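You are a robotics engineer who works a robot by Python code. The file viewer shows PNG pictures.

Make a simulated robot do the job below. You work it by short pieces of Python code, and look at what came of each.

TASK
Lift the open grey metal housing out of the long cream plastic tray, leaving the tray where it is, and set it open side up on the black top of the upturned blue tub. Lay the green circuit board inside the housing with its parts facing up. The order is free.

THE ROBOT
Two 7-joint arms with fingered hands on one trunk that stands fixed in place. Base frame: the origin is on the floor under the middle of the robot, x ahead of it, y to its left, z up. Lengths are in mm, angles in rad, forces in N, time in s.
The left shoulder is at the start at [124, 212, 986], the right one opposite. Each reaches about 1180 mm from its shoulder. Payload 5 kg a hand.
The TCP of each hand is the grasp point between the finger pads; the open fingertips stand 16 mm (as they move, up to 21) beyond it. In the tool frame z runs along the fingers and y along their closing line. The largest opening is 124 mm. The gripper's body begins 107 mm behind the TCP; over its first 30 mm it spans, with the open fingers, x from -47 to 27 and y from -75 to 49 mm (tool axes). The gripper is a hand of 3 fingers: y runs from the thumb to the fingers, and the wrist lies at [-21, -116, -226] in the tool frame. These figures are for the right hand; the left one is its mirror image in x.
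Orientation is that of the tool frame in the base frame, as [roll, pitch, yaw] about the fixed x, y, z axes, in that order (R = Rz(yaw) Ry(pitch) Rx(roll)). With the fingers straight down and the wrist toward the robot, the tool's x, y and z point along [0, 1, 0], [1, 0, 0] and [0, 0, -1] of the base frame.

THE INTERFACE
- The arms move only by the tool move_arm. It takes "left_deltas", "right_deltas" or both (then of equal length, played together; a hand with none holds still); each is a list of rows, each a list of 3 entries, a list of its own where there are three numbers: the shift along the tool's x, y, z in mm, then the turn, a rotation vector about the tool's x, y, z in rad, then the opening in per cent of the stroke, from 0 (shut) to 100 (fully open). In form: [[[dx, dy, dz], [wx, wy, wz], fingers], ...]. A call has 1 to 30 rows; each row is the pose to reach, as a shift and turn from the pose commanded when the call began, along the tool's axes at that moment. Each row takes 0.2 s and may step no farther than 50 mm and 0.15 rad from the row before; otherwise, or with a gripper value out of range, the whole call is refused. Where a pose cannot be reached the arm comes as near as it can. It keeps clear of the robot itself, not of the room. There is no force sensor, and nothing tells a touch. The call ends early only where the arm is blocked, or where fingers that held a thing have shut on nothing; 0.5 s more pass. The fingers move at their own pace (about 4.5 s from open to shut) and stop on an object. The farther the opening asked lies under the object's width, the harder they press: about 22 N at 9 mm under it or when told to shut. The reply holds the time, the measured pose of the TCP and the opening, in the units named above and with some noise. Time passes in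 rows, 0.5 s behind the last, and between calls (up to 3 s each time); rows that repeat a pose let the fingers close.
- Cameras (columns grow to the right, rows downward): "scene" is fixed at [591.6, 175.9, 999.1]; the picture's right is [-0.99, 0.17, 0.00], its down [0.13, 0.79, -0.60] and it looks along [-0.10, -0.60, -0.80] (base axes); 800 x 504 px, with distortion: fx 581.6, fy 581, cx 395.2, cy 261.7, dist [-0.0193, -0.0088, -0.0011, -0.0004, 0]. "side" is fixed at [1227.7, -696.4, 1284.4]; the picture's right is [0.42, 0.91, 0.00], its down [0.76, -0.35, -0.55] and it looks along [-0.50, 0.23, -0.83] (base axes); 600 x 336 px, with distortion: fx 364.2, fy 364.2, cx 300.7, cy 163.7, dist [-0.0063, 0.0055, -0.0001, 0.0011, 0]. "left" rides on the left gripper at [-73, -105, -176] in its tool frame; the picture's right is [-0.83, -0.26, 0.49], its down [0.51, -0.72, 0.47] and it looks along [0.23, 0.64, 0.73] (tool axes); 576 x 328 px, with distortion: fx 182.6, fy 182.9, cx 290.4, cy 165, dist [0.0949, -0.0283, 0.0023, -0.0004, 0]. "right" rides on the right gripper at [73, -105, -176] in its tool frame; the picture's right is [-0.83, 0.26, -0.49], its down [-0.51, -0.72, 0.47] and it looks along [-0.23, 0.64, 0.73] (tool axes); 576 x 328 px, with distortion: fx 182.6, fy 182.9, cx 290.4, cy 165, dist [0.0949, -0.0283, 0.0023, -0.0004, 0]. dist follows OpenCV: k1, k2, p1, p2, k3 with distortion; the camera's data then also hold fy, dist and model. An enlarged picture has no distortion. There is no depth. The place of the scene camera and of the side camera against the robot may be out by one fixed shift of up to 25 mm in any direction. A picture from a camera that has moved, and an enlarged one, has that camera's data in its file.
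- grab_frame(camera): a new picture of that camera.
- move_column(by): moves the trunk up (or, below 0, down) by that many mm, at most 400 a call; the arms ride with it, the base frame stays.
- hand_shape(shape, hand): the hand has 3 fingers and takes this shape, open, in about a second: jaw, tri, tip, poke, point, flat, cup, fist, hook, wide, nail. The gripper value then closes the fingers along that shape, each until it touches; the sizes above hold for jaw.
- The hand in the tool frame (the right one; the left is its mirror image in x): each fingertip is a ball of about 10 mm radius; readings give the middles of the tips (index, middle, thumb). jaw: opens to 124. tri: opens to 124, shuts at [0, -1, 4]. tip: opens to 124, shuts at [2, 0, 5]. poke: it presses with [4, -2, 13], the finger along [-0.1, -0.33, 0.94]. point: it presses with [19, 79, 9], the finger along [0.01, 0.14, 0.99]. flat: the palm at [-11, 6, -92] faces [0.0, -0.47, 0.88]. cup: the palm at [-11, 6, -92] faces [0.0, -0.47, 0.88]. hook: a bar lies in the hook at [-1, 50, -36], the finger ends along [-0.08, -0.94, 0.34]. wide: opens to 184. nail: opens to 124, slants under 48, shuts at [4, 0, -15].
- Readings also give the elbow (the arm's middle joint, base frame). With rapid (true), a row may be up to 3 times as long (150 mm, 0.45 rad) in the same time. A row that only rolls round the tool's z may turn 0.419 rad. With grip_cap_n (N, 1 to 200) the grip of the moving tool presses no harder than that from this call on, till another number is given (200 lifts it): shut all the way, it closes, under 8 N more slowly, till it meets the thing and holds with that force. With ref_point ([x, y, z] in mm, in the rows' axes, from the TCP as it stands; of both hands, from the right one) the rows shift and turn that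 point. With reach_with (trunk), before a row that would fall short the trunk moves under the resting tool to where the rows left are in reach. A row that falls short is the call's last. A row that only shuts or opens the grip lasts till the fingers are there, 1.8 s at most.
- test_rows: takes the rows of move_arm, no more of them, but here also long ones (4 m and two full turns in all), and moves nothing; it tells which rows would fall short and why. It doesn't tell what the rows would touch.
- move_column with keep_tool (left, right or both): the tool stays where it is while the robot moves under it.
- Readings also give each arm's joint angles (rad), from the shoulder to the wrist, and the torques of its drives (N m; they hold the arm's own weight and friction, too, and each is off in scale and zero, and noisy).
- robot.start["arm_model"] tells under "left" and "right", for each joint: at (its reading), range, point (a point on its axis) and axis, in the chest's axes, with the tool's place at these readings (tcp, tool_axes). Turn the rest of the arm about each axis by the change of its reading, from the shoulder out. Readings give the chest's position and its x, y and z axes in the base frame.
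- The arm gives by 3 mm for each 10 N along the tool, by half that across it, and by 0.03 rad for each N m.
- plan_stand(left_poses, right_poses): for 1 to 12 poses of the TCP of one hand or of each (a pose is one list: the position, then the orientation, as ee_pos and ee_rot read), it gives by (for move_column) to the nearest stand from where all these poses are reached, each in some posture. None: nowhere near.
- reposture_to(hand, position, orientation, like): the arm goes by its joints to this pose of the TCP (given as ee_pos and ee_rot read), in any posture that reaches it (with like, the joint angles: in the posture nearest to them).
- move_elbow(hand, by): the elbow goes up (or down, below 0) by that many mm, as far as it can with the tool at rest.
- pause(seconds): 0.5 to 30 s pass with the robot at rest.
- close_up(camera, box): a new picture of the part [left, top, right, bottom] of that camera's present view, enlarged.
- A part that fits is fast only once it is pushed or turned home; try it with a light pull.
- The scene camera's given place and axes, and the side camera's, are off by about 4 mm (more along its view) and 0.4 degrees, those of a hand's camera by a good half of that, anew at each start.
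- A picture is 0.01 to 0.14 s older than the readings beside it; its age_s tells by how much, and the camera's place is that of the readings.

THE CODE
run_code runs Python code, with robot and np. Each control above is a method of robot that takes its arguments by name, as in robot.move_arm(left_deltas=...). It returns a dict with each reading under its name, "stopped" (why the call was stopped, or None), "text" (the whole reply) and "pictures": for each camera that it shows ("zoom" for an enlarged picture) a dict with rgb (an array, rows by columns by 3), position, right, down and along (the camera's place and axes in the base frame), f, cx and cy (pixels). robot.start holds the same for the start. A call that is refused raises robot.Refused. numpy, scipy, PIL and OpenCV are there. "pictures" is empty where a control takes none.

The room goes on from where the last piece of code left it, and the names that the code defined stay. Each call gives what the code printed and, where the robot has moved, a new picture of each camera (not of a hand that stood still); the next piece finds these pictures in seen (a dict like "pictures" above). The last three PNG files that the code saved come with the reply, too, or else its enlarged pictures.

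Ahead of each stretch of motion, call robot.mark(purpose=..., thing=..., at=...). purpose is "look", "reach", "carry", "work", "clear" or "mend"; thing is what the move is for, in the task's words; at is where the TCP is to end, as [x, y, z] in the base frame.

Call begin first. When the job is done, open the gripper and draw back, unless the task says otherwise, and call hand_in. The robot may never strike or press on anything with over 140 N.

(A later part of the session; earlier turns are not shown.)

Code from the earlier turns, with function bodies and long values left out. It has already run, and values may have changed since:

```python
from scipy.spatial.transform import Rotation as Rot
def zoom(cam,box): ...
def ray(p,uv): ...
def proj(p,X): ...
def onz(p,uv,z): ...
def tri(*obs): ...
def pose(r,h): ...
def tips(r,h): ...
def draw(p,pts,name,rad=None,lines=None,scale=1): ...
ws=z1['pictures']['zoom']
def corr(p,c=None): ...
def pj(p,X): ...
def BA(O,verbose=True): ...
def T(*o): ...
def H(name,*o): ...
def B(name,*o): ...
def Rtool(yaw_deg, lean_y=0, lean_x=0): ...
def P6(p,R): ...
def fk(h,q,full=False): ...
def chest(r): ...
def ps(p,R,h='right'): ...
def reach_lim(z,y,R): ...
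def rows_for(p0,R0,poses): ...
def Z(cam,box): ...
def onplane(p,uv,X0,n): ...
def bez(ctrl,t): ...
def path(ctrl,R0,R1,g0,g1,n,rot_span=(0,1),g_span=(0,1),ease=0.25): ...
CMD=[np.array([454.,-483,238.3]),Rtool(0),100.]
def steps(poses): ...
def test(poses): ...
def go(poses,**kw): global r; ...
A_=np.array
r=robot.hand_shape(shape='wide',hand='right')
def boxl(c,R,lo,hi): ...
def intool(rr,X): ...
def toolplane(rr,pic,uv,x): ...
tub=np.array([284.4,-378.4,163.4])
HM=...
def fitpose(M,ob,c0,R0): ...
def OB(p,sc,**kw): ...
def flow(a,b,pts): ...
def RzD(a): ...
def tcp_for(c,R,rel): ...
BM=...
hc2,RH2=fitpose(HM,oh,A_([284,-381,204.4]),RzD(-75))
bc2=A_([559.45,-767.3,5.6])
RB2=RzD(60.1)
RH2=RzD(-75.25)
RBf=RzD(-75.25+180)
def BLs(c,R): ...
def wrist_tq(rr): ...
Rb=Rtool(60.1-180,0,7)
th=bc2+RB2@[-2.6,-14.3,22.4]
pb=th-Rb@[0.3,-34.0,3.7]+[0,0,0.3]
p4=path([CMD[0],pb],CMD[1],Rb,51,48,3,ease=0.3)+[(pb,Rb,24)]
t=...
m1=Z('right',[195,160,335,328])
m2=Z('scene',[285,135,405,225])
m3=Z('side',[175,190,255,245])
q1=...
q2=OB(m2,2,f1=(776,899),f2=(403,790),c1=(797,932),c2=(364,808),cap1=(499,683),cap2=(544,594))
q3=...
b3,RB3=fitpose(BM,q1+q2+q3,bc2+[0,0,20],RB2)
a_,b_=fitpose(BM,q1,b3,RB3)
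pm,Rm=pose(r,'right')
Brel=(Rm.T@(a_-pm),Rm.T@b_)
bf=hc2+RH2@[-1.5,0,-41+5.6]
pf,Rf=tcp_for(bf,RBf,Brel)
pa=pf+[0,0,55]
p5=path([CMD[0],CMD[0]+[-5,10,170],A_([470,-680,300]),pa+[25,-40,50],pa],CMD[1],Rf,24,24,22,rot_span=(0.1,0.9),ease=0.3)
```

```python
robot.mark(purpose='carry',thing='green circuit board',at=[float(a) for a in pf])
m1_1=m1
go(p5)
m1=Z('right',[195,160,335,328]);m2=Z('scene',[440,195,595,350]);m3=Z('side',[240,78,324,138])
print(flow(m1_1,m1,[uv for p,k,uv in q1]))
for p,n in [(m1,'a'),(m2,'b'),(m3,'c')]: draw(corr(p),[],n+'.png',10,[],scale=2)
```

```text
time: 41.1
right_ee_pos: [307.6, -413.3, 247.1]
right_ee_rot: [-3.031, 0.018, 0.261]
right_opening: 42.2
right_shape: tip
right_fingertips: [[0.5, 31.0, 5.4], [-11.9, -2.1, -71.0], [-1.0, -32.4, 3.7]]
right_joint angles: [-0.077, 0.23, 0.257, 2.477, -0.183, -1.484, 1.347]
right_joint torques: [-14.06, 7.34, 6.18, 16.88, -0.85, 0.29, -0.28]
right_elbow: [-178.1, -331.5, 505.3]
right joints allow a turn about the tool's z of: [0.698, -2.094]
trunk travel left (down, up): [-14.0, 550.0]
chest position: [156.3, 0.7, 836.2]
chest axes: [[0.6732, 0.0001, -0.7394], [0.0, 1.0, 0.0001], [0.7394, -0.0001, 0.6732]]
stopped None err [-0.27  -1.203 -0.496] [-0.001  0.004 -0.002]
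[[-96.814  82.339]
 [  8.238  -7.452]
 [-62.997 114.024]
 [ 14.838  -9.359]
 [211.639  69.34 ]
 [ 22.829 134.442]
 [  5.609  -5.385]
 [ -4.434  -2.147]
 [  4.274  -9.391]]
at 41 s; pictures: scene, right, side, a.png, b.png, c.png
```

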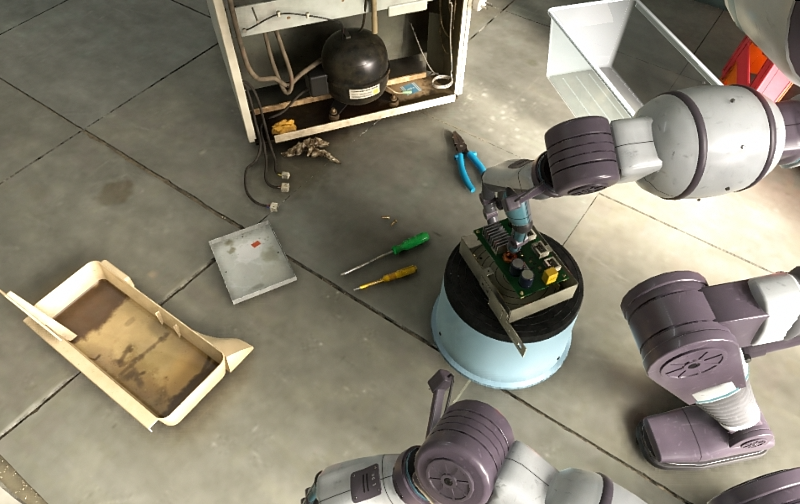

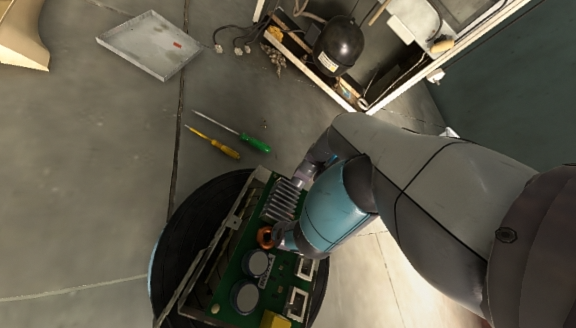

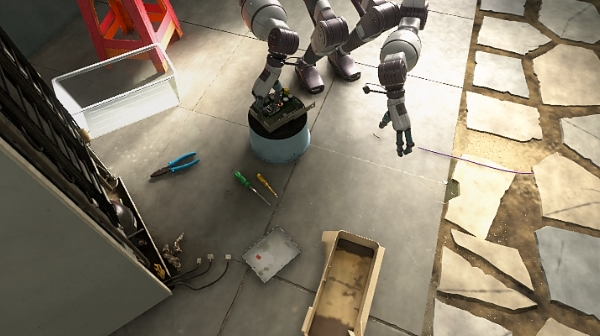

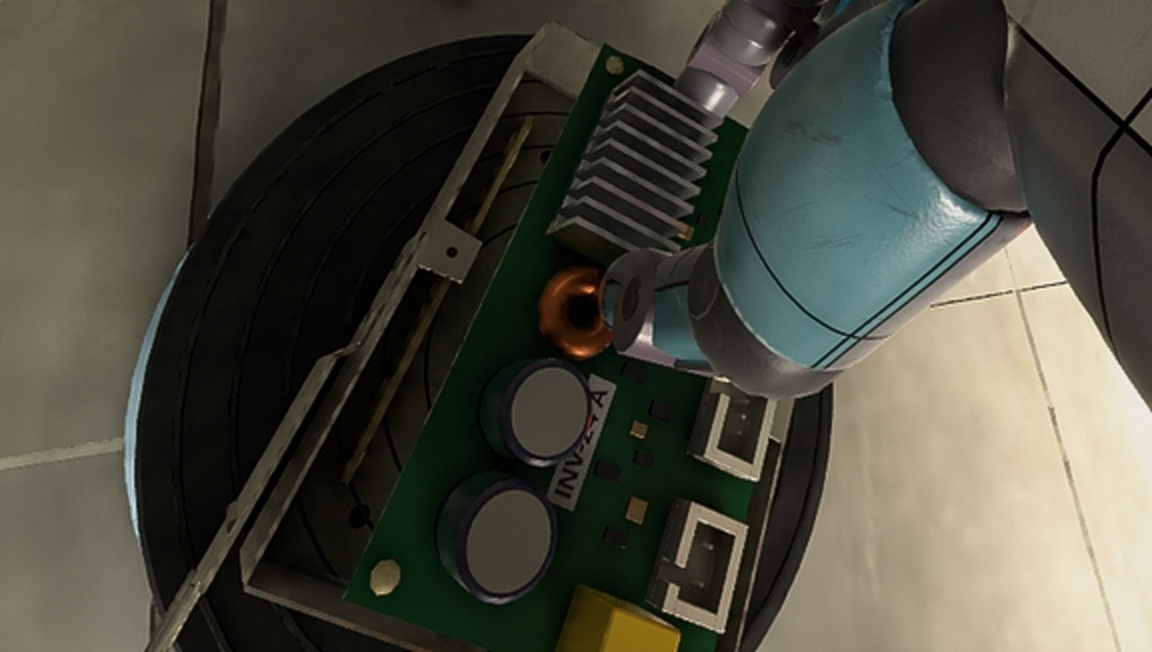

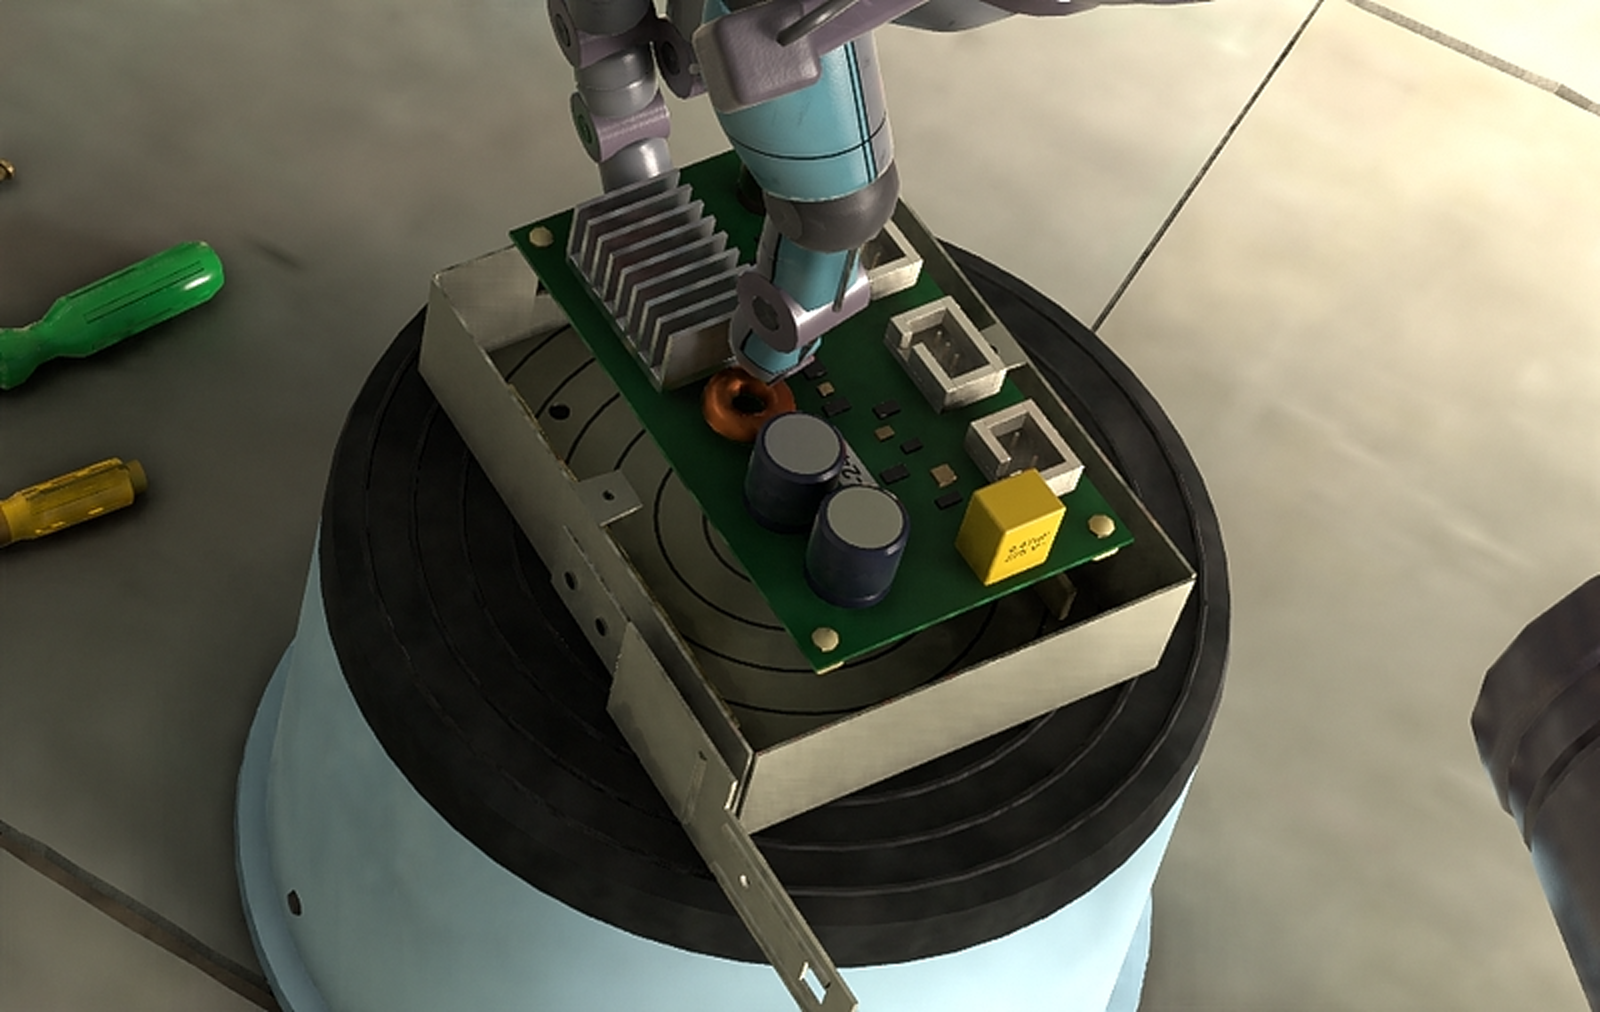

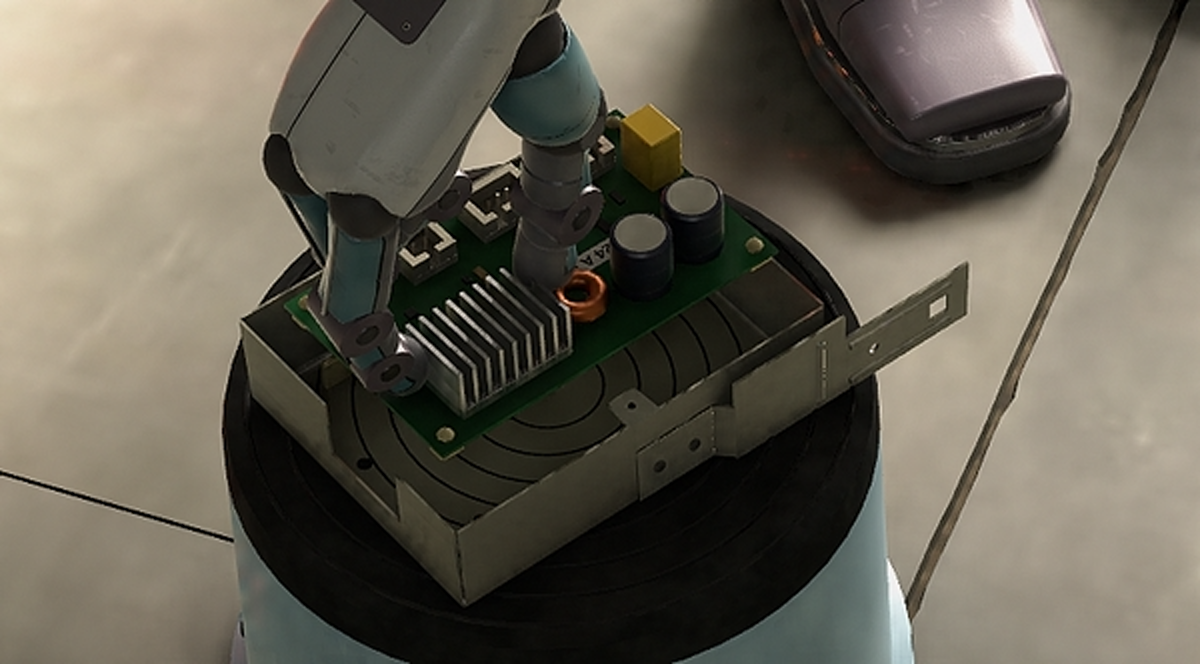

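```python
q1=OB(m1,2,f2=(385,577),f4=(614,65),c2=(344,598),c4=(604,43),cap1=(509,537),cap2=(550,413),hs3=(640,70),hs4=(722,121),hs1=(575,219))
q2=OB(m2,2,f1=(1101,524),f2=(824,638),f4=(541,235),c1=(1134,539),c2=(816,670),c4=(509,230),cap1=(864,517),cap2=(802,444),hs3=(577,207),hs4=(676,171),hs1=(664,344))
q3=OB(m3,2,f2=(754,244),f4=(445,434),c1=(616,109),c2=(780,245),c4=(441,457),cap1=(692,194),cap2=(641,232),hs3=(463,374),hs1=(569,309))
b4,RB4=fitpose(BM,q1+q2+q3,bf+[0,0,55],RBf);print(b4,Rot.from_matrix(RB4).as_euler('xyz',degrees=True))
w1=OB(m1,2,C=(550,21),tB=(452,251),B=(241,554))
w2=OB(m2,2,A=(1195,576),B=(754,754),C=(434,276),tB=(608,495),Cb=(419,368),Ab=(1157,668))
w3=OB(m3,2,C=(459,532),D=(241,320),tB=(632,406),n1=(325,403),n2=(398,478),B=(824,309),bt=(968,262),bb=(968,314))
h4,RH4=fitpose(HM,w1+w2+w3,hc2,RH2);print(h4,Rot.from_matrix(RH4).as_euler('xyz',degrees=True))
for k in ['c1','c2','c3','c4']: print(k,(b4+RB4@BM[k]-h4)@RH4,(b4+RB4@BM[k]-hc2)@RH2)
a_,b_=fitpose(BM,q2+q3,b4,RB4);c_,d_=fitpose(HM,w2+w3,hc2,RH2)
for k in ['c1','c2','c3','c4']: print(k,(a_+b_@BM[k]-c_)@d_)
for nm,a,b in [('DIP',(584,130),(389,373)),('PIP',(562,30),(367,334))]:
    X,e=T((m2,A_(a)/2),(m3,A_(b)/2));print(nm,(X-h4)@RH4,e)
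print((tips(r,'right')-h4)@RH4)
for uv in [(528,120),(345,482)]: print('railB',(onplane(corr(m1),A_(uv)/2-.25,h4+[0,0,-28.3],A_([0,0,1.]))-h4)@RH4)
```

```text
res [ 0.3 -3.4  0.6 -2.6  1.2 -4.   0.2 -1.9  1.  -1.1  0.9 -4.7  0.  -2.4
  1.  -3.   1.  -2.7  1.7  1.1  0.6  1.2 -0.3  2.2  0.1  0.3  0.1  0.2
  0.6  3.   1.   1.   0.2  0.4 -0.1  0.9  1.2  0.2  3.9 -1.8  2.8 -0.4
  2.   0.6  2.  -1.4  0.8  1.9  2.6 -0.1  2.8 -0.6  1.9 -0.8  0.2  0.6
  1.6 -0.3]
[ 285.496 -381.135  225.125] [  0.344   0.072 105.22 ]
res [ 1.9 -2.8  1.5 -3.9  3.7 10.6 -0.2  0.7 -0.6  0.6 -0.2  0.4 -0.7 -0.
  0.9  1.9 -1.1 -0.5 -1.1  0.7  0.4 -1.3  0.2  0.5  1.7  0.7  0.2 -1.6
  0.7 -1.8  0.2  0.2 -1.4 -0.3]
[ 284.372 -382.607  206.32 ] [ -0.32    0.167 -75.466]
c1 [-75.642 -45.539  18.513] [-75.894 -44.766  19.38 ]
c2 [-76.74   46.454  18.471] [-76.648  47.23   18.827]
c3 [ 74.346 -43.749  19.148] [ 74.101 -43.536  19.568]
c4 [73.248 48.245 19.105] [73.347 48.46  19.015]
res [ 0.8  0.2  0.3  0.3 -0.6  0.3 -0.8 -0.6 -0.2 -0.7  0.2  1.1  0.8  0.3
  0.1 -0.4 -0.2 -0.6  1.  -1.3  3.8 -2.9  1.2  0.7  0.6  0.8  0.2 -0.
 -0.8  3.   1.2  0.   1.3  0.3  0.5 -0.1 -1.1  0.6  0.3  0.1]
res [-0.2  0.7 -0.   0.3 -0.1 -0.1 -0.3 -0.4  0.6  1.4 -1.5 -0.6 -1.3  0.4
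  0.  -1.  -0.1  0.3  1.4  0.8 -0.  -1.8  0.3 -2.  -0.3  0.  -1.8 -0.3]
c1 [-74.684 -45.691  17.898]
c2 [-75.791  46.302  17.635]
c3 [ 75.297 -43.882  19.462]
c4 [74.19  48.111 19.2  ]
DIP [78.167 26.543 45.937] [0.3 0.3]
PIP [87.673 31.765 76.697] [0.3 0.3]
[[ 65.658  15.165  32.26 ]
 [ 41.041   3.576 111.922]
 [  2.82   13.314  40.779]]
railB [ 56.012  51.182 -27.852]
railB [-61.409  50.087 -28.2  ]
at 41 s; pictures: none, as the robot has not moved
```

```python
Brel=(CMD[1].T@(b4-CMD[0]),CMD[1].T@RB4)
bf=h4+RH4@[-1.2,0,0]+[0,0,-41.2+5.6-0.6]
pf,Rf=tcp_for(bf,RzD(104.6),Brel);print(pf-CMD[0])
p6=path([CMD[0],A_([pf[0],pf[1],CMD[0][2]-8]),A_([pf[0],pf[1],CMD[0][2]-15]),pf],CMD[1],Rf,24,24,10,rot_span=(0,0.35),ease=0.4)
go(p6)
print(*wrist_tq(r))
m1=Z('right',[195,160,335,328]);m2=Z('scene',[440,195,595,350]);m3=Z('side',[240,78,324,138])
for p,n in [(m1,'a'),(m2,'b'),(m3,'c')]: draw(corr(p),[bf+[0,0,.6]+RzD(104.6)@BM[k] for k in BM],n+'.png',None,[],scale=2)
```

```text
[ -1.885  -0.612 -54.966]
time: 43.4
right_ee_pos: [305.3, -414.6, 195.8]
right_ee_rot: [-3.025, 0.007, 0.256]
right_opening: 42.2
right_shape: tip
right_fingertips: [[0.5, 31.0, 5.4], [-11.9, -2.1, -71.0], [-1.0, -32.4, 3.7]]
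right_joint angles: [-0.065, 0.206, 0.227, 2.363, -0.216, -1.375, 1.379]
right_joint torques: [-13.86, 6.24, 3.7, 13.23, -0.4, 0.57, -0.24]
right_elbow: [-172.1, -318.4, 503.4]
right joints allow a turn about the tool's z of: [0.524, -6.109]
trunk travel left (down, up): [-14.0, 550.0]
chest position: [156.1, 1.1, 835.9]
chest axes: [[0.6735, -0.0003, -0.7392], [0.0, 1.0, -0.0004], [0.7392, 0.0003, 0.6735]]
stopped None err [-0.685 -1.891  3.17 ] [0.005 0.    0.004]
[-909.98  437.12  152.45] [-13.86, 6.24, 3.7, 13.23, -0.4, 0.57, -0.24] [-1265.06 -1077.38 -1579.73 -4465.2    513.99  -260.24   -93.63]
at 43 s; pictures: scene, right, side, a.png, b.png, c.png
```

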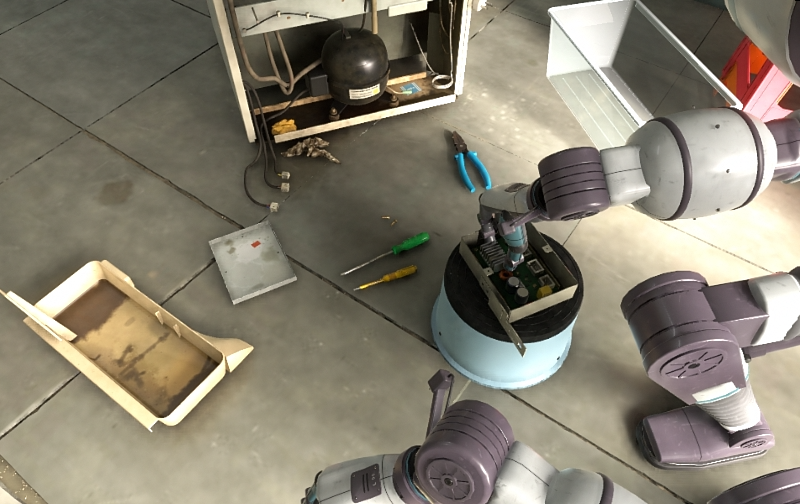

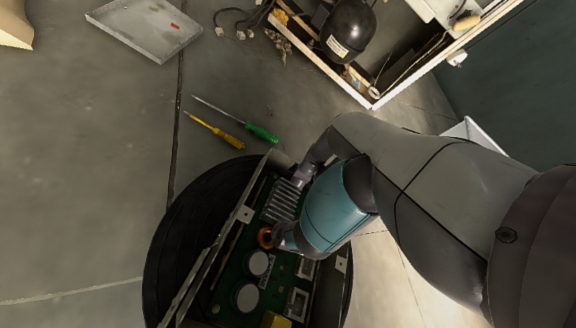

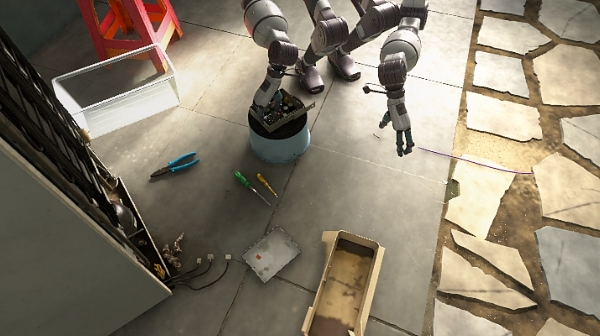

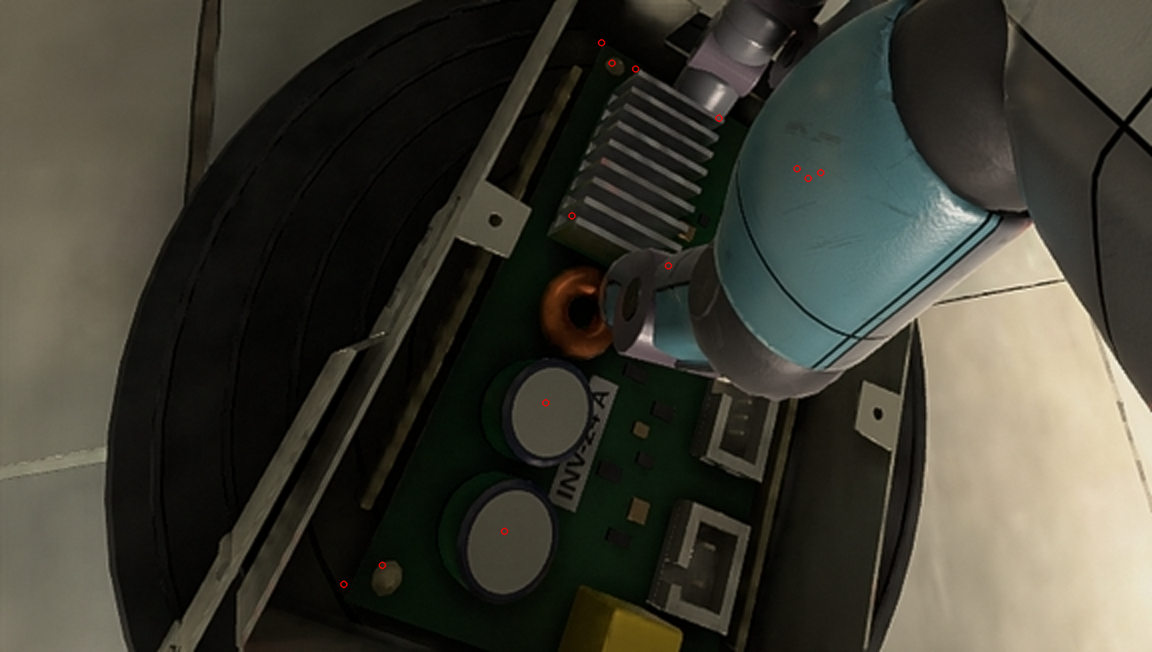

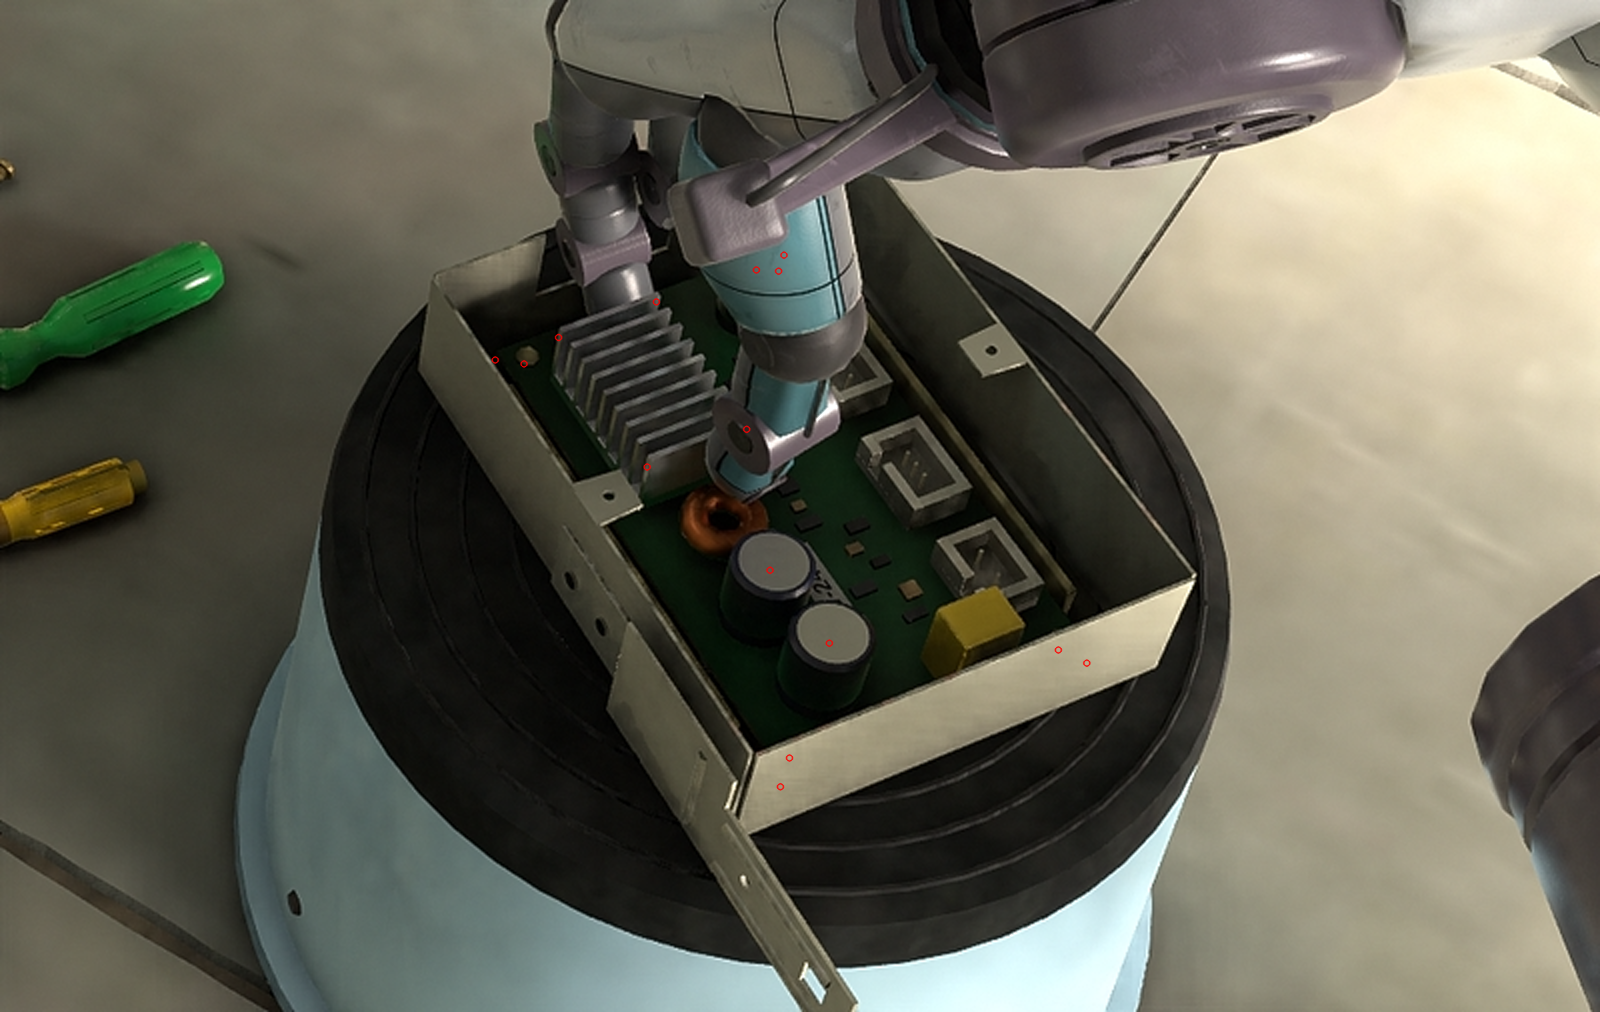

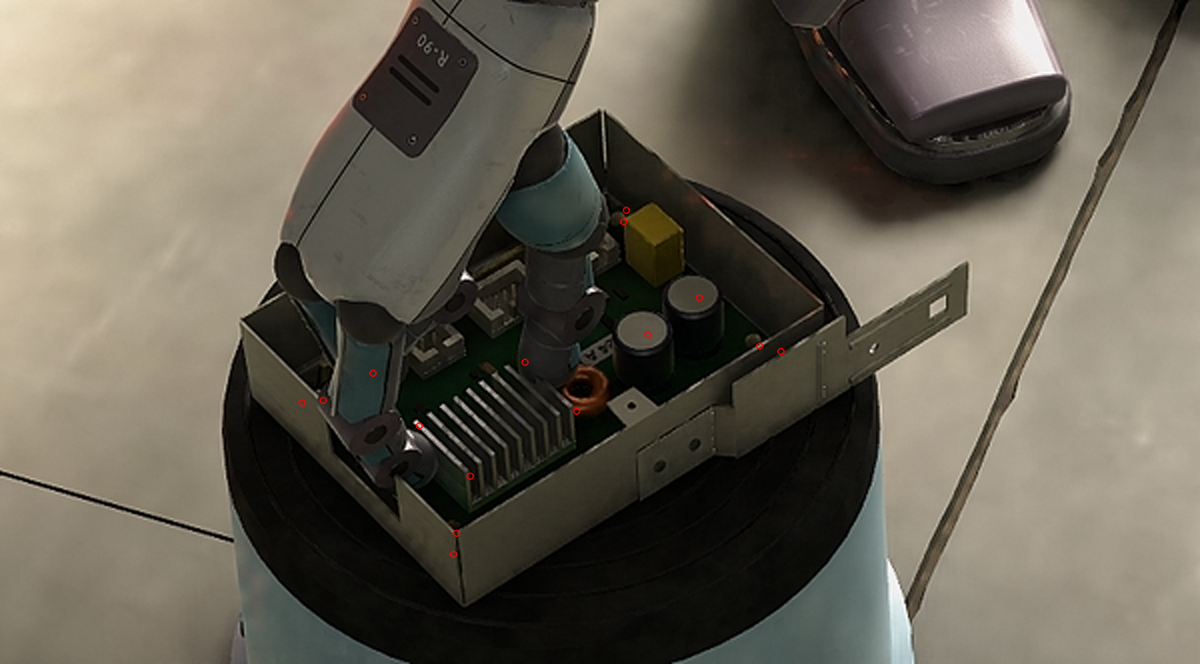

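```python
pend=A_([385,-505,300.])
robot.mark(purpose='clear',thing='green circuit board',at=pend.tolist())
po=CMD[0]+[-0.4,-1.2,3.0]
p7=[(po,Rf,36),(po,Rf,46)]
p8=path([po,po+[0,0,55],po+[0,0,70],po+[5,-8,85],pend],Rf,Rf,46,46,10,ease=0.35)
p8=[(p,R,46 if p[2]<245 else min(100,46+(i-3)*8)) for i,(p,R,g) in enumerate(p8)]
for p,R,g in p8: print((p-po).round(1),g)
t=robot.test_rows(right_deltas=rows_for(CMD[0],CMD[1],p7+p8))['text'];print(t)
if t.startswith('every'):
    go(p7)
    if r['right_opening']>52: go(p8)
m2=Z('scene',[445,205,595,362]);m3=Z('side',[243,83,323,139])
for p,n in [(m2,'b'),(m3,'c')]: draw(corr(p),[],n+'.png',None,[],scale=2)
```

```text
[ 0.  -0.   5.7] 46
[ 0.  -0.  18.9] 46
[ 0.4 -0.5 39.3] 46
[ 4.9 -6.1 65. ] 46
[ 19.1 -22.8  81.4] 54
[ 36.4 -42.7  90.5] 62
[ 53.7 -62.3  96.9] 70
[ 67.  -77.3 101. ] 78
[ 75.6 -86.9 103.4] 86
[ 79.4 -91.1 104.4] 94
every row is in reach
right fingertips at the last pose, as now bent (base frame): [[393.0, -534.0, 291.0], [374.0, -514.0, 370.0], [377.0, -474.0, 299.0]]
time: 45.1
right_ee_pos: [305.3, -415.0, 196.0]
right_ee_rot: [-3.032, 0.007, 0.257]
right_opening: 57.5
right_shape: tip
right_fingertips: [[0.0, 37.6, 5.3], [-13.4, -3.8, -57.7], [0.1, -40.8, 3.9]]
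right_joint angles: [-0.066, 0.204, 0.225, 2.363, -0.223, -1.374, 1.379]
right_joint torques: [-14.4, 6.89, 5.36, 14.85, -1.12, 0.07, -0.2]
right_elbow: [-172.1, -318.4, 503.4]
right joints allow a turn about the tool's z of: [0.698, -6.109]
trunk travel left (down, up): [-14.0, 550.0]
chest position: [156.3, 1.0, 835.8]
chest axes: [[0.6734, -0.0001, -0.7393], [0.0, 1.0, -0.0002], [0.7393, 0.0001, 0.6734]]
stopped None err [-0.285 -1.091  0.37 ] [-0.002 -0.002  0.005]
time: 47.6
right_ee_pos: [384.8, -505.4, 300.1]
right_ee_rot: [-3.028, 0.01, 0.254]
right_opening: 99.8
right_shape: tip
right_fingertips: [[-0.2, 59.9, 4.1], [-12.5, -4.6, -57.3], [-0.1, -61.6, 3.8]]
right_joint angles: [0.106, 0.396, 0.463, 2.419, 0.082, -1.642, 1.257]
right_joint torques: [-8.29, 13.26, 8.51, 15.02, -0.84, 0.41, -0.19]
right_elbow: [-93.5, -411.9, 472.2]
right joints allow a turn about the tool's z of: [0.524, -1.571]
trunk travel left (down, up): [-14.0, 550.0]
chest position: [156.2, 0.8, 836.4]
chest axes: [[0.6733, 0.0, -0.7394], [0.0, 1.0, 0.0], [0.7394, 0.0, 0.6733]]
stopped None err [-0.2 -0.4  0.1] [0.001 0.002 0.002]
at 48 s; pictures: scene, right, side, b.png, c.png
```

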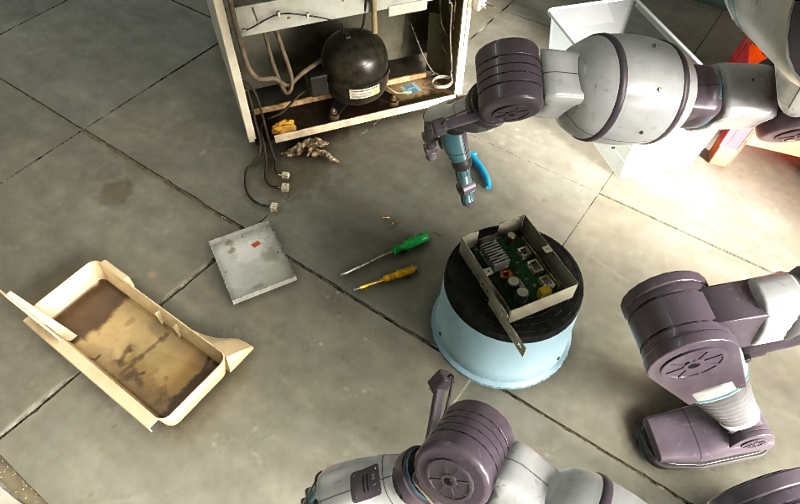

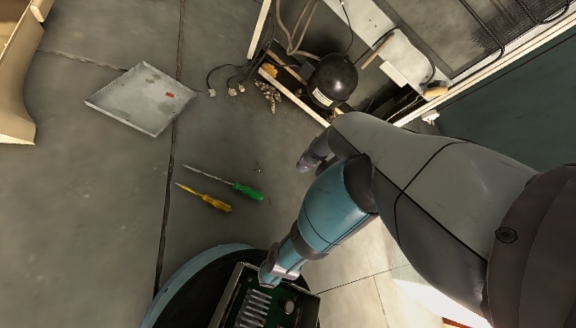

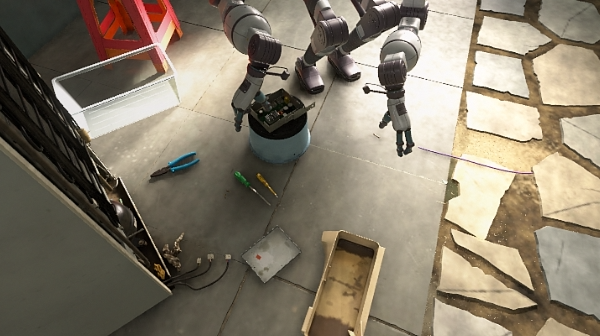

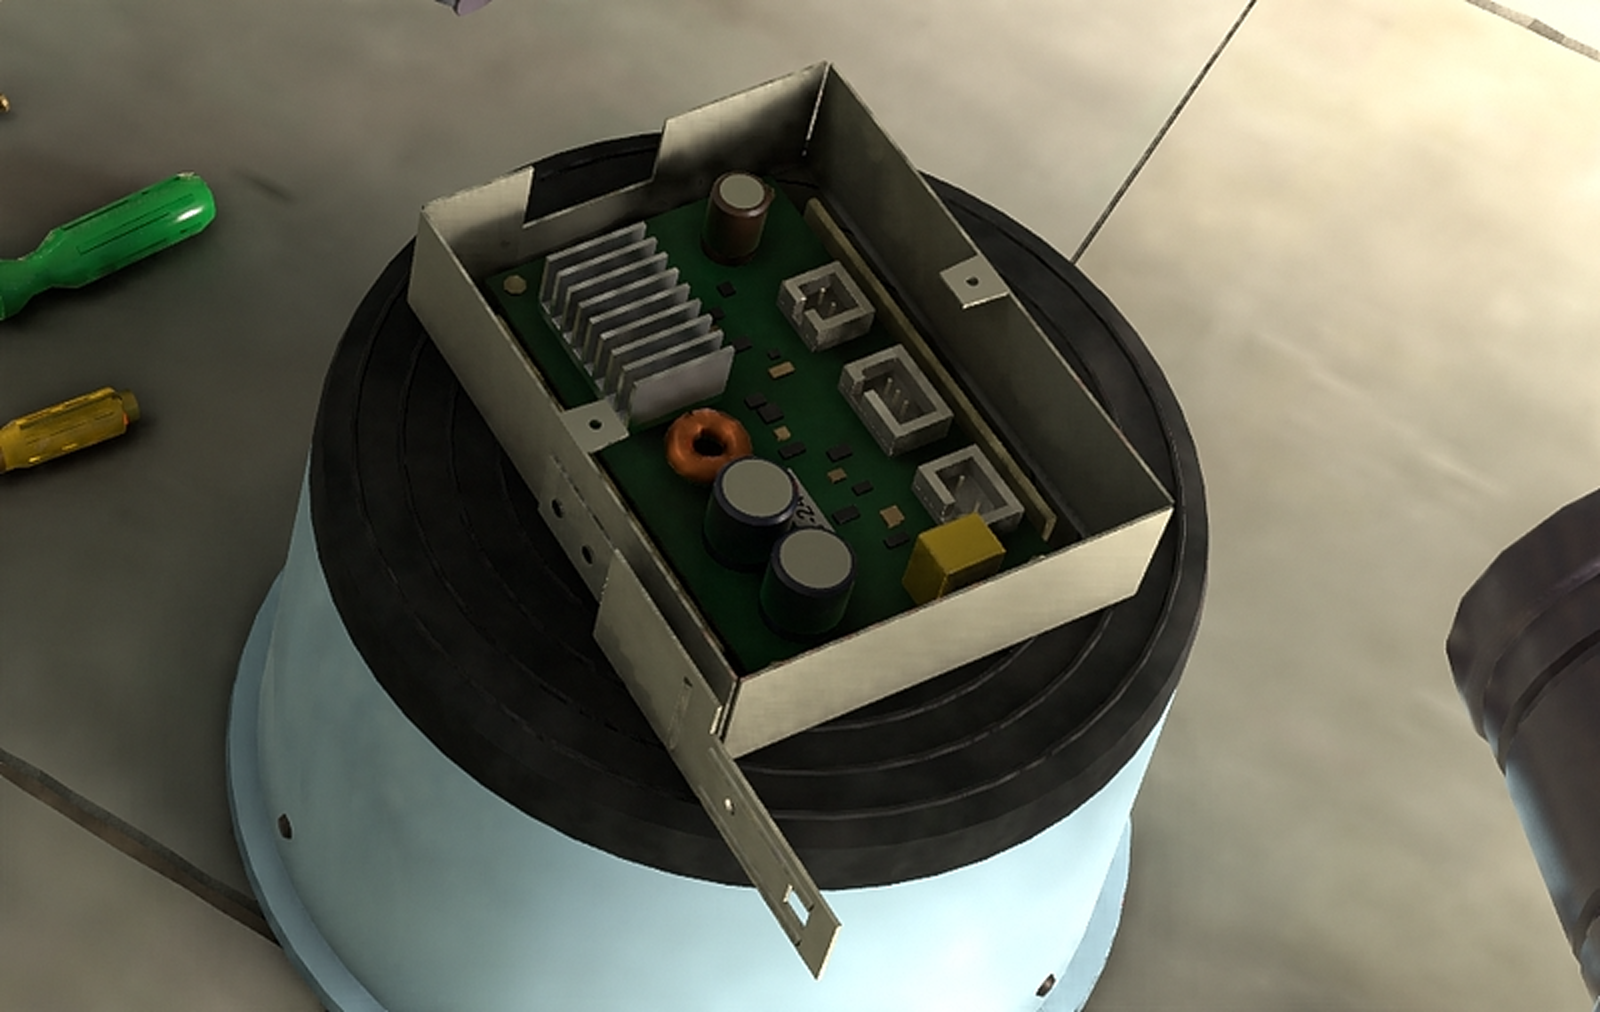

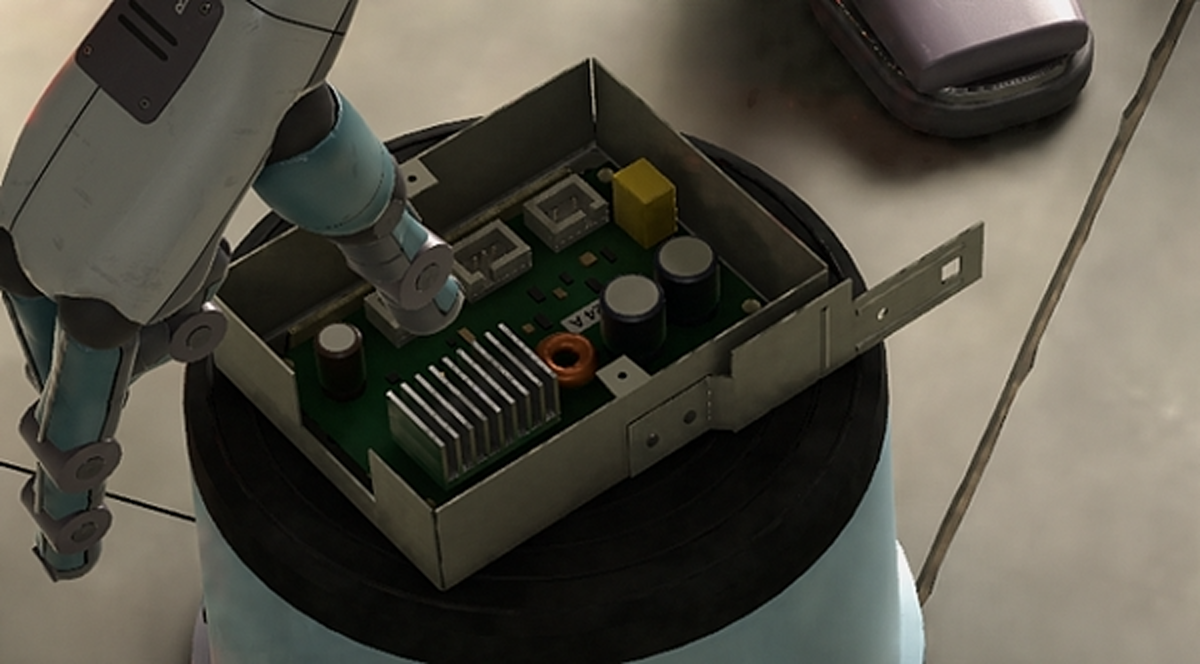

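```python
q2=OB(m2,2,f4=(514,284),cap1=(813,559),cap2=(754,488),cap3=(741,190),hs3=(546,258),hs4=(644,223),hs1=(633,381),hs2=(733,345))
q3=OB(m3,2,f1=(605,174),f2=(751,305),cap1=(686,255),cap2=(631,294),cap3=(338,337),hs3=(444,441),hs4=(388,393),hs2=(503,326))
b5,R5=fitpose(BM,q2+q3,bf,RzD(104.6));print((b5-hc2)@RH2,Rot.from_matrix(R5).as_euler('xyz',degrees=True))
for k in ['c1','c2','c3','c4']: print(k,(b5+R5@BM[k]-hc2)@RH2)
e=Z('scene',[0,240,270,440])
print('tray and lid shift, px',flow(ws,e,[(48,122),(694,267),(437,480),(113,205),(645,158)]))
```

```text
res [-1.1 -0.2  0.9 -0.3  1.  -0.7 -0.   0.1  0.1 -0.3 -0.8 -0.5  0.6  2.
 -0.4  1.2  0.4 -0.1  0.6  0.8  0.8  0.   0.7  0.2 -0.3 -0.4 -0.8  2.7
 -0.3 -0.2 -1.2 -1. ]
[  0.493  -0.747 -32.906] [ -0.001   0.113 104.822]
c1 [-74.449 -46.841 -33.055]
c2 [-74.564  45.159 -33.052]
c3 [ 75.55  -46.653 -32.76 ]
c4 [ 75.435  45.347 -32.757]
tray and lid shift, px [[-0.172 -0.072]
 [-0.262  0.199]
 [-0.137 -0.095]
 [-0.143  0.008]
 [ 0.068 -0.052]]
at 48 s; pictures: 230_zoom.png
```

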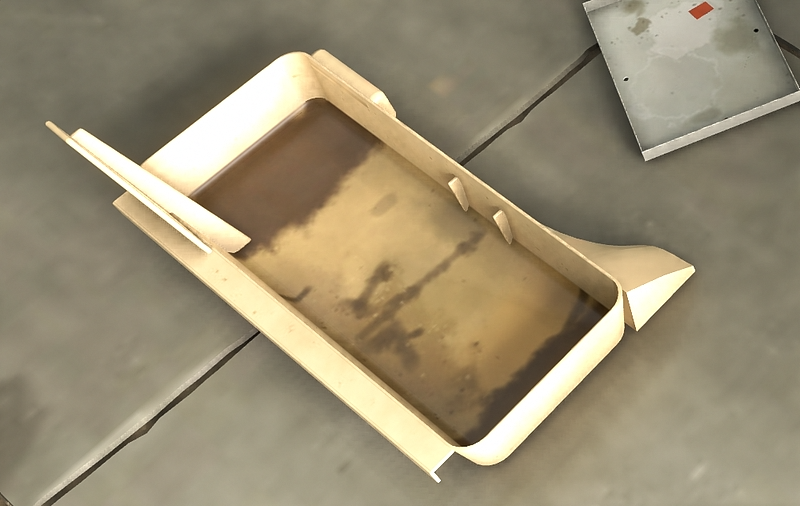

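Request:
hand_in()

```text
Handed in.
```

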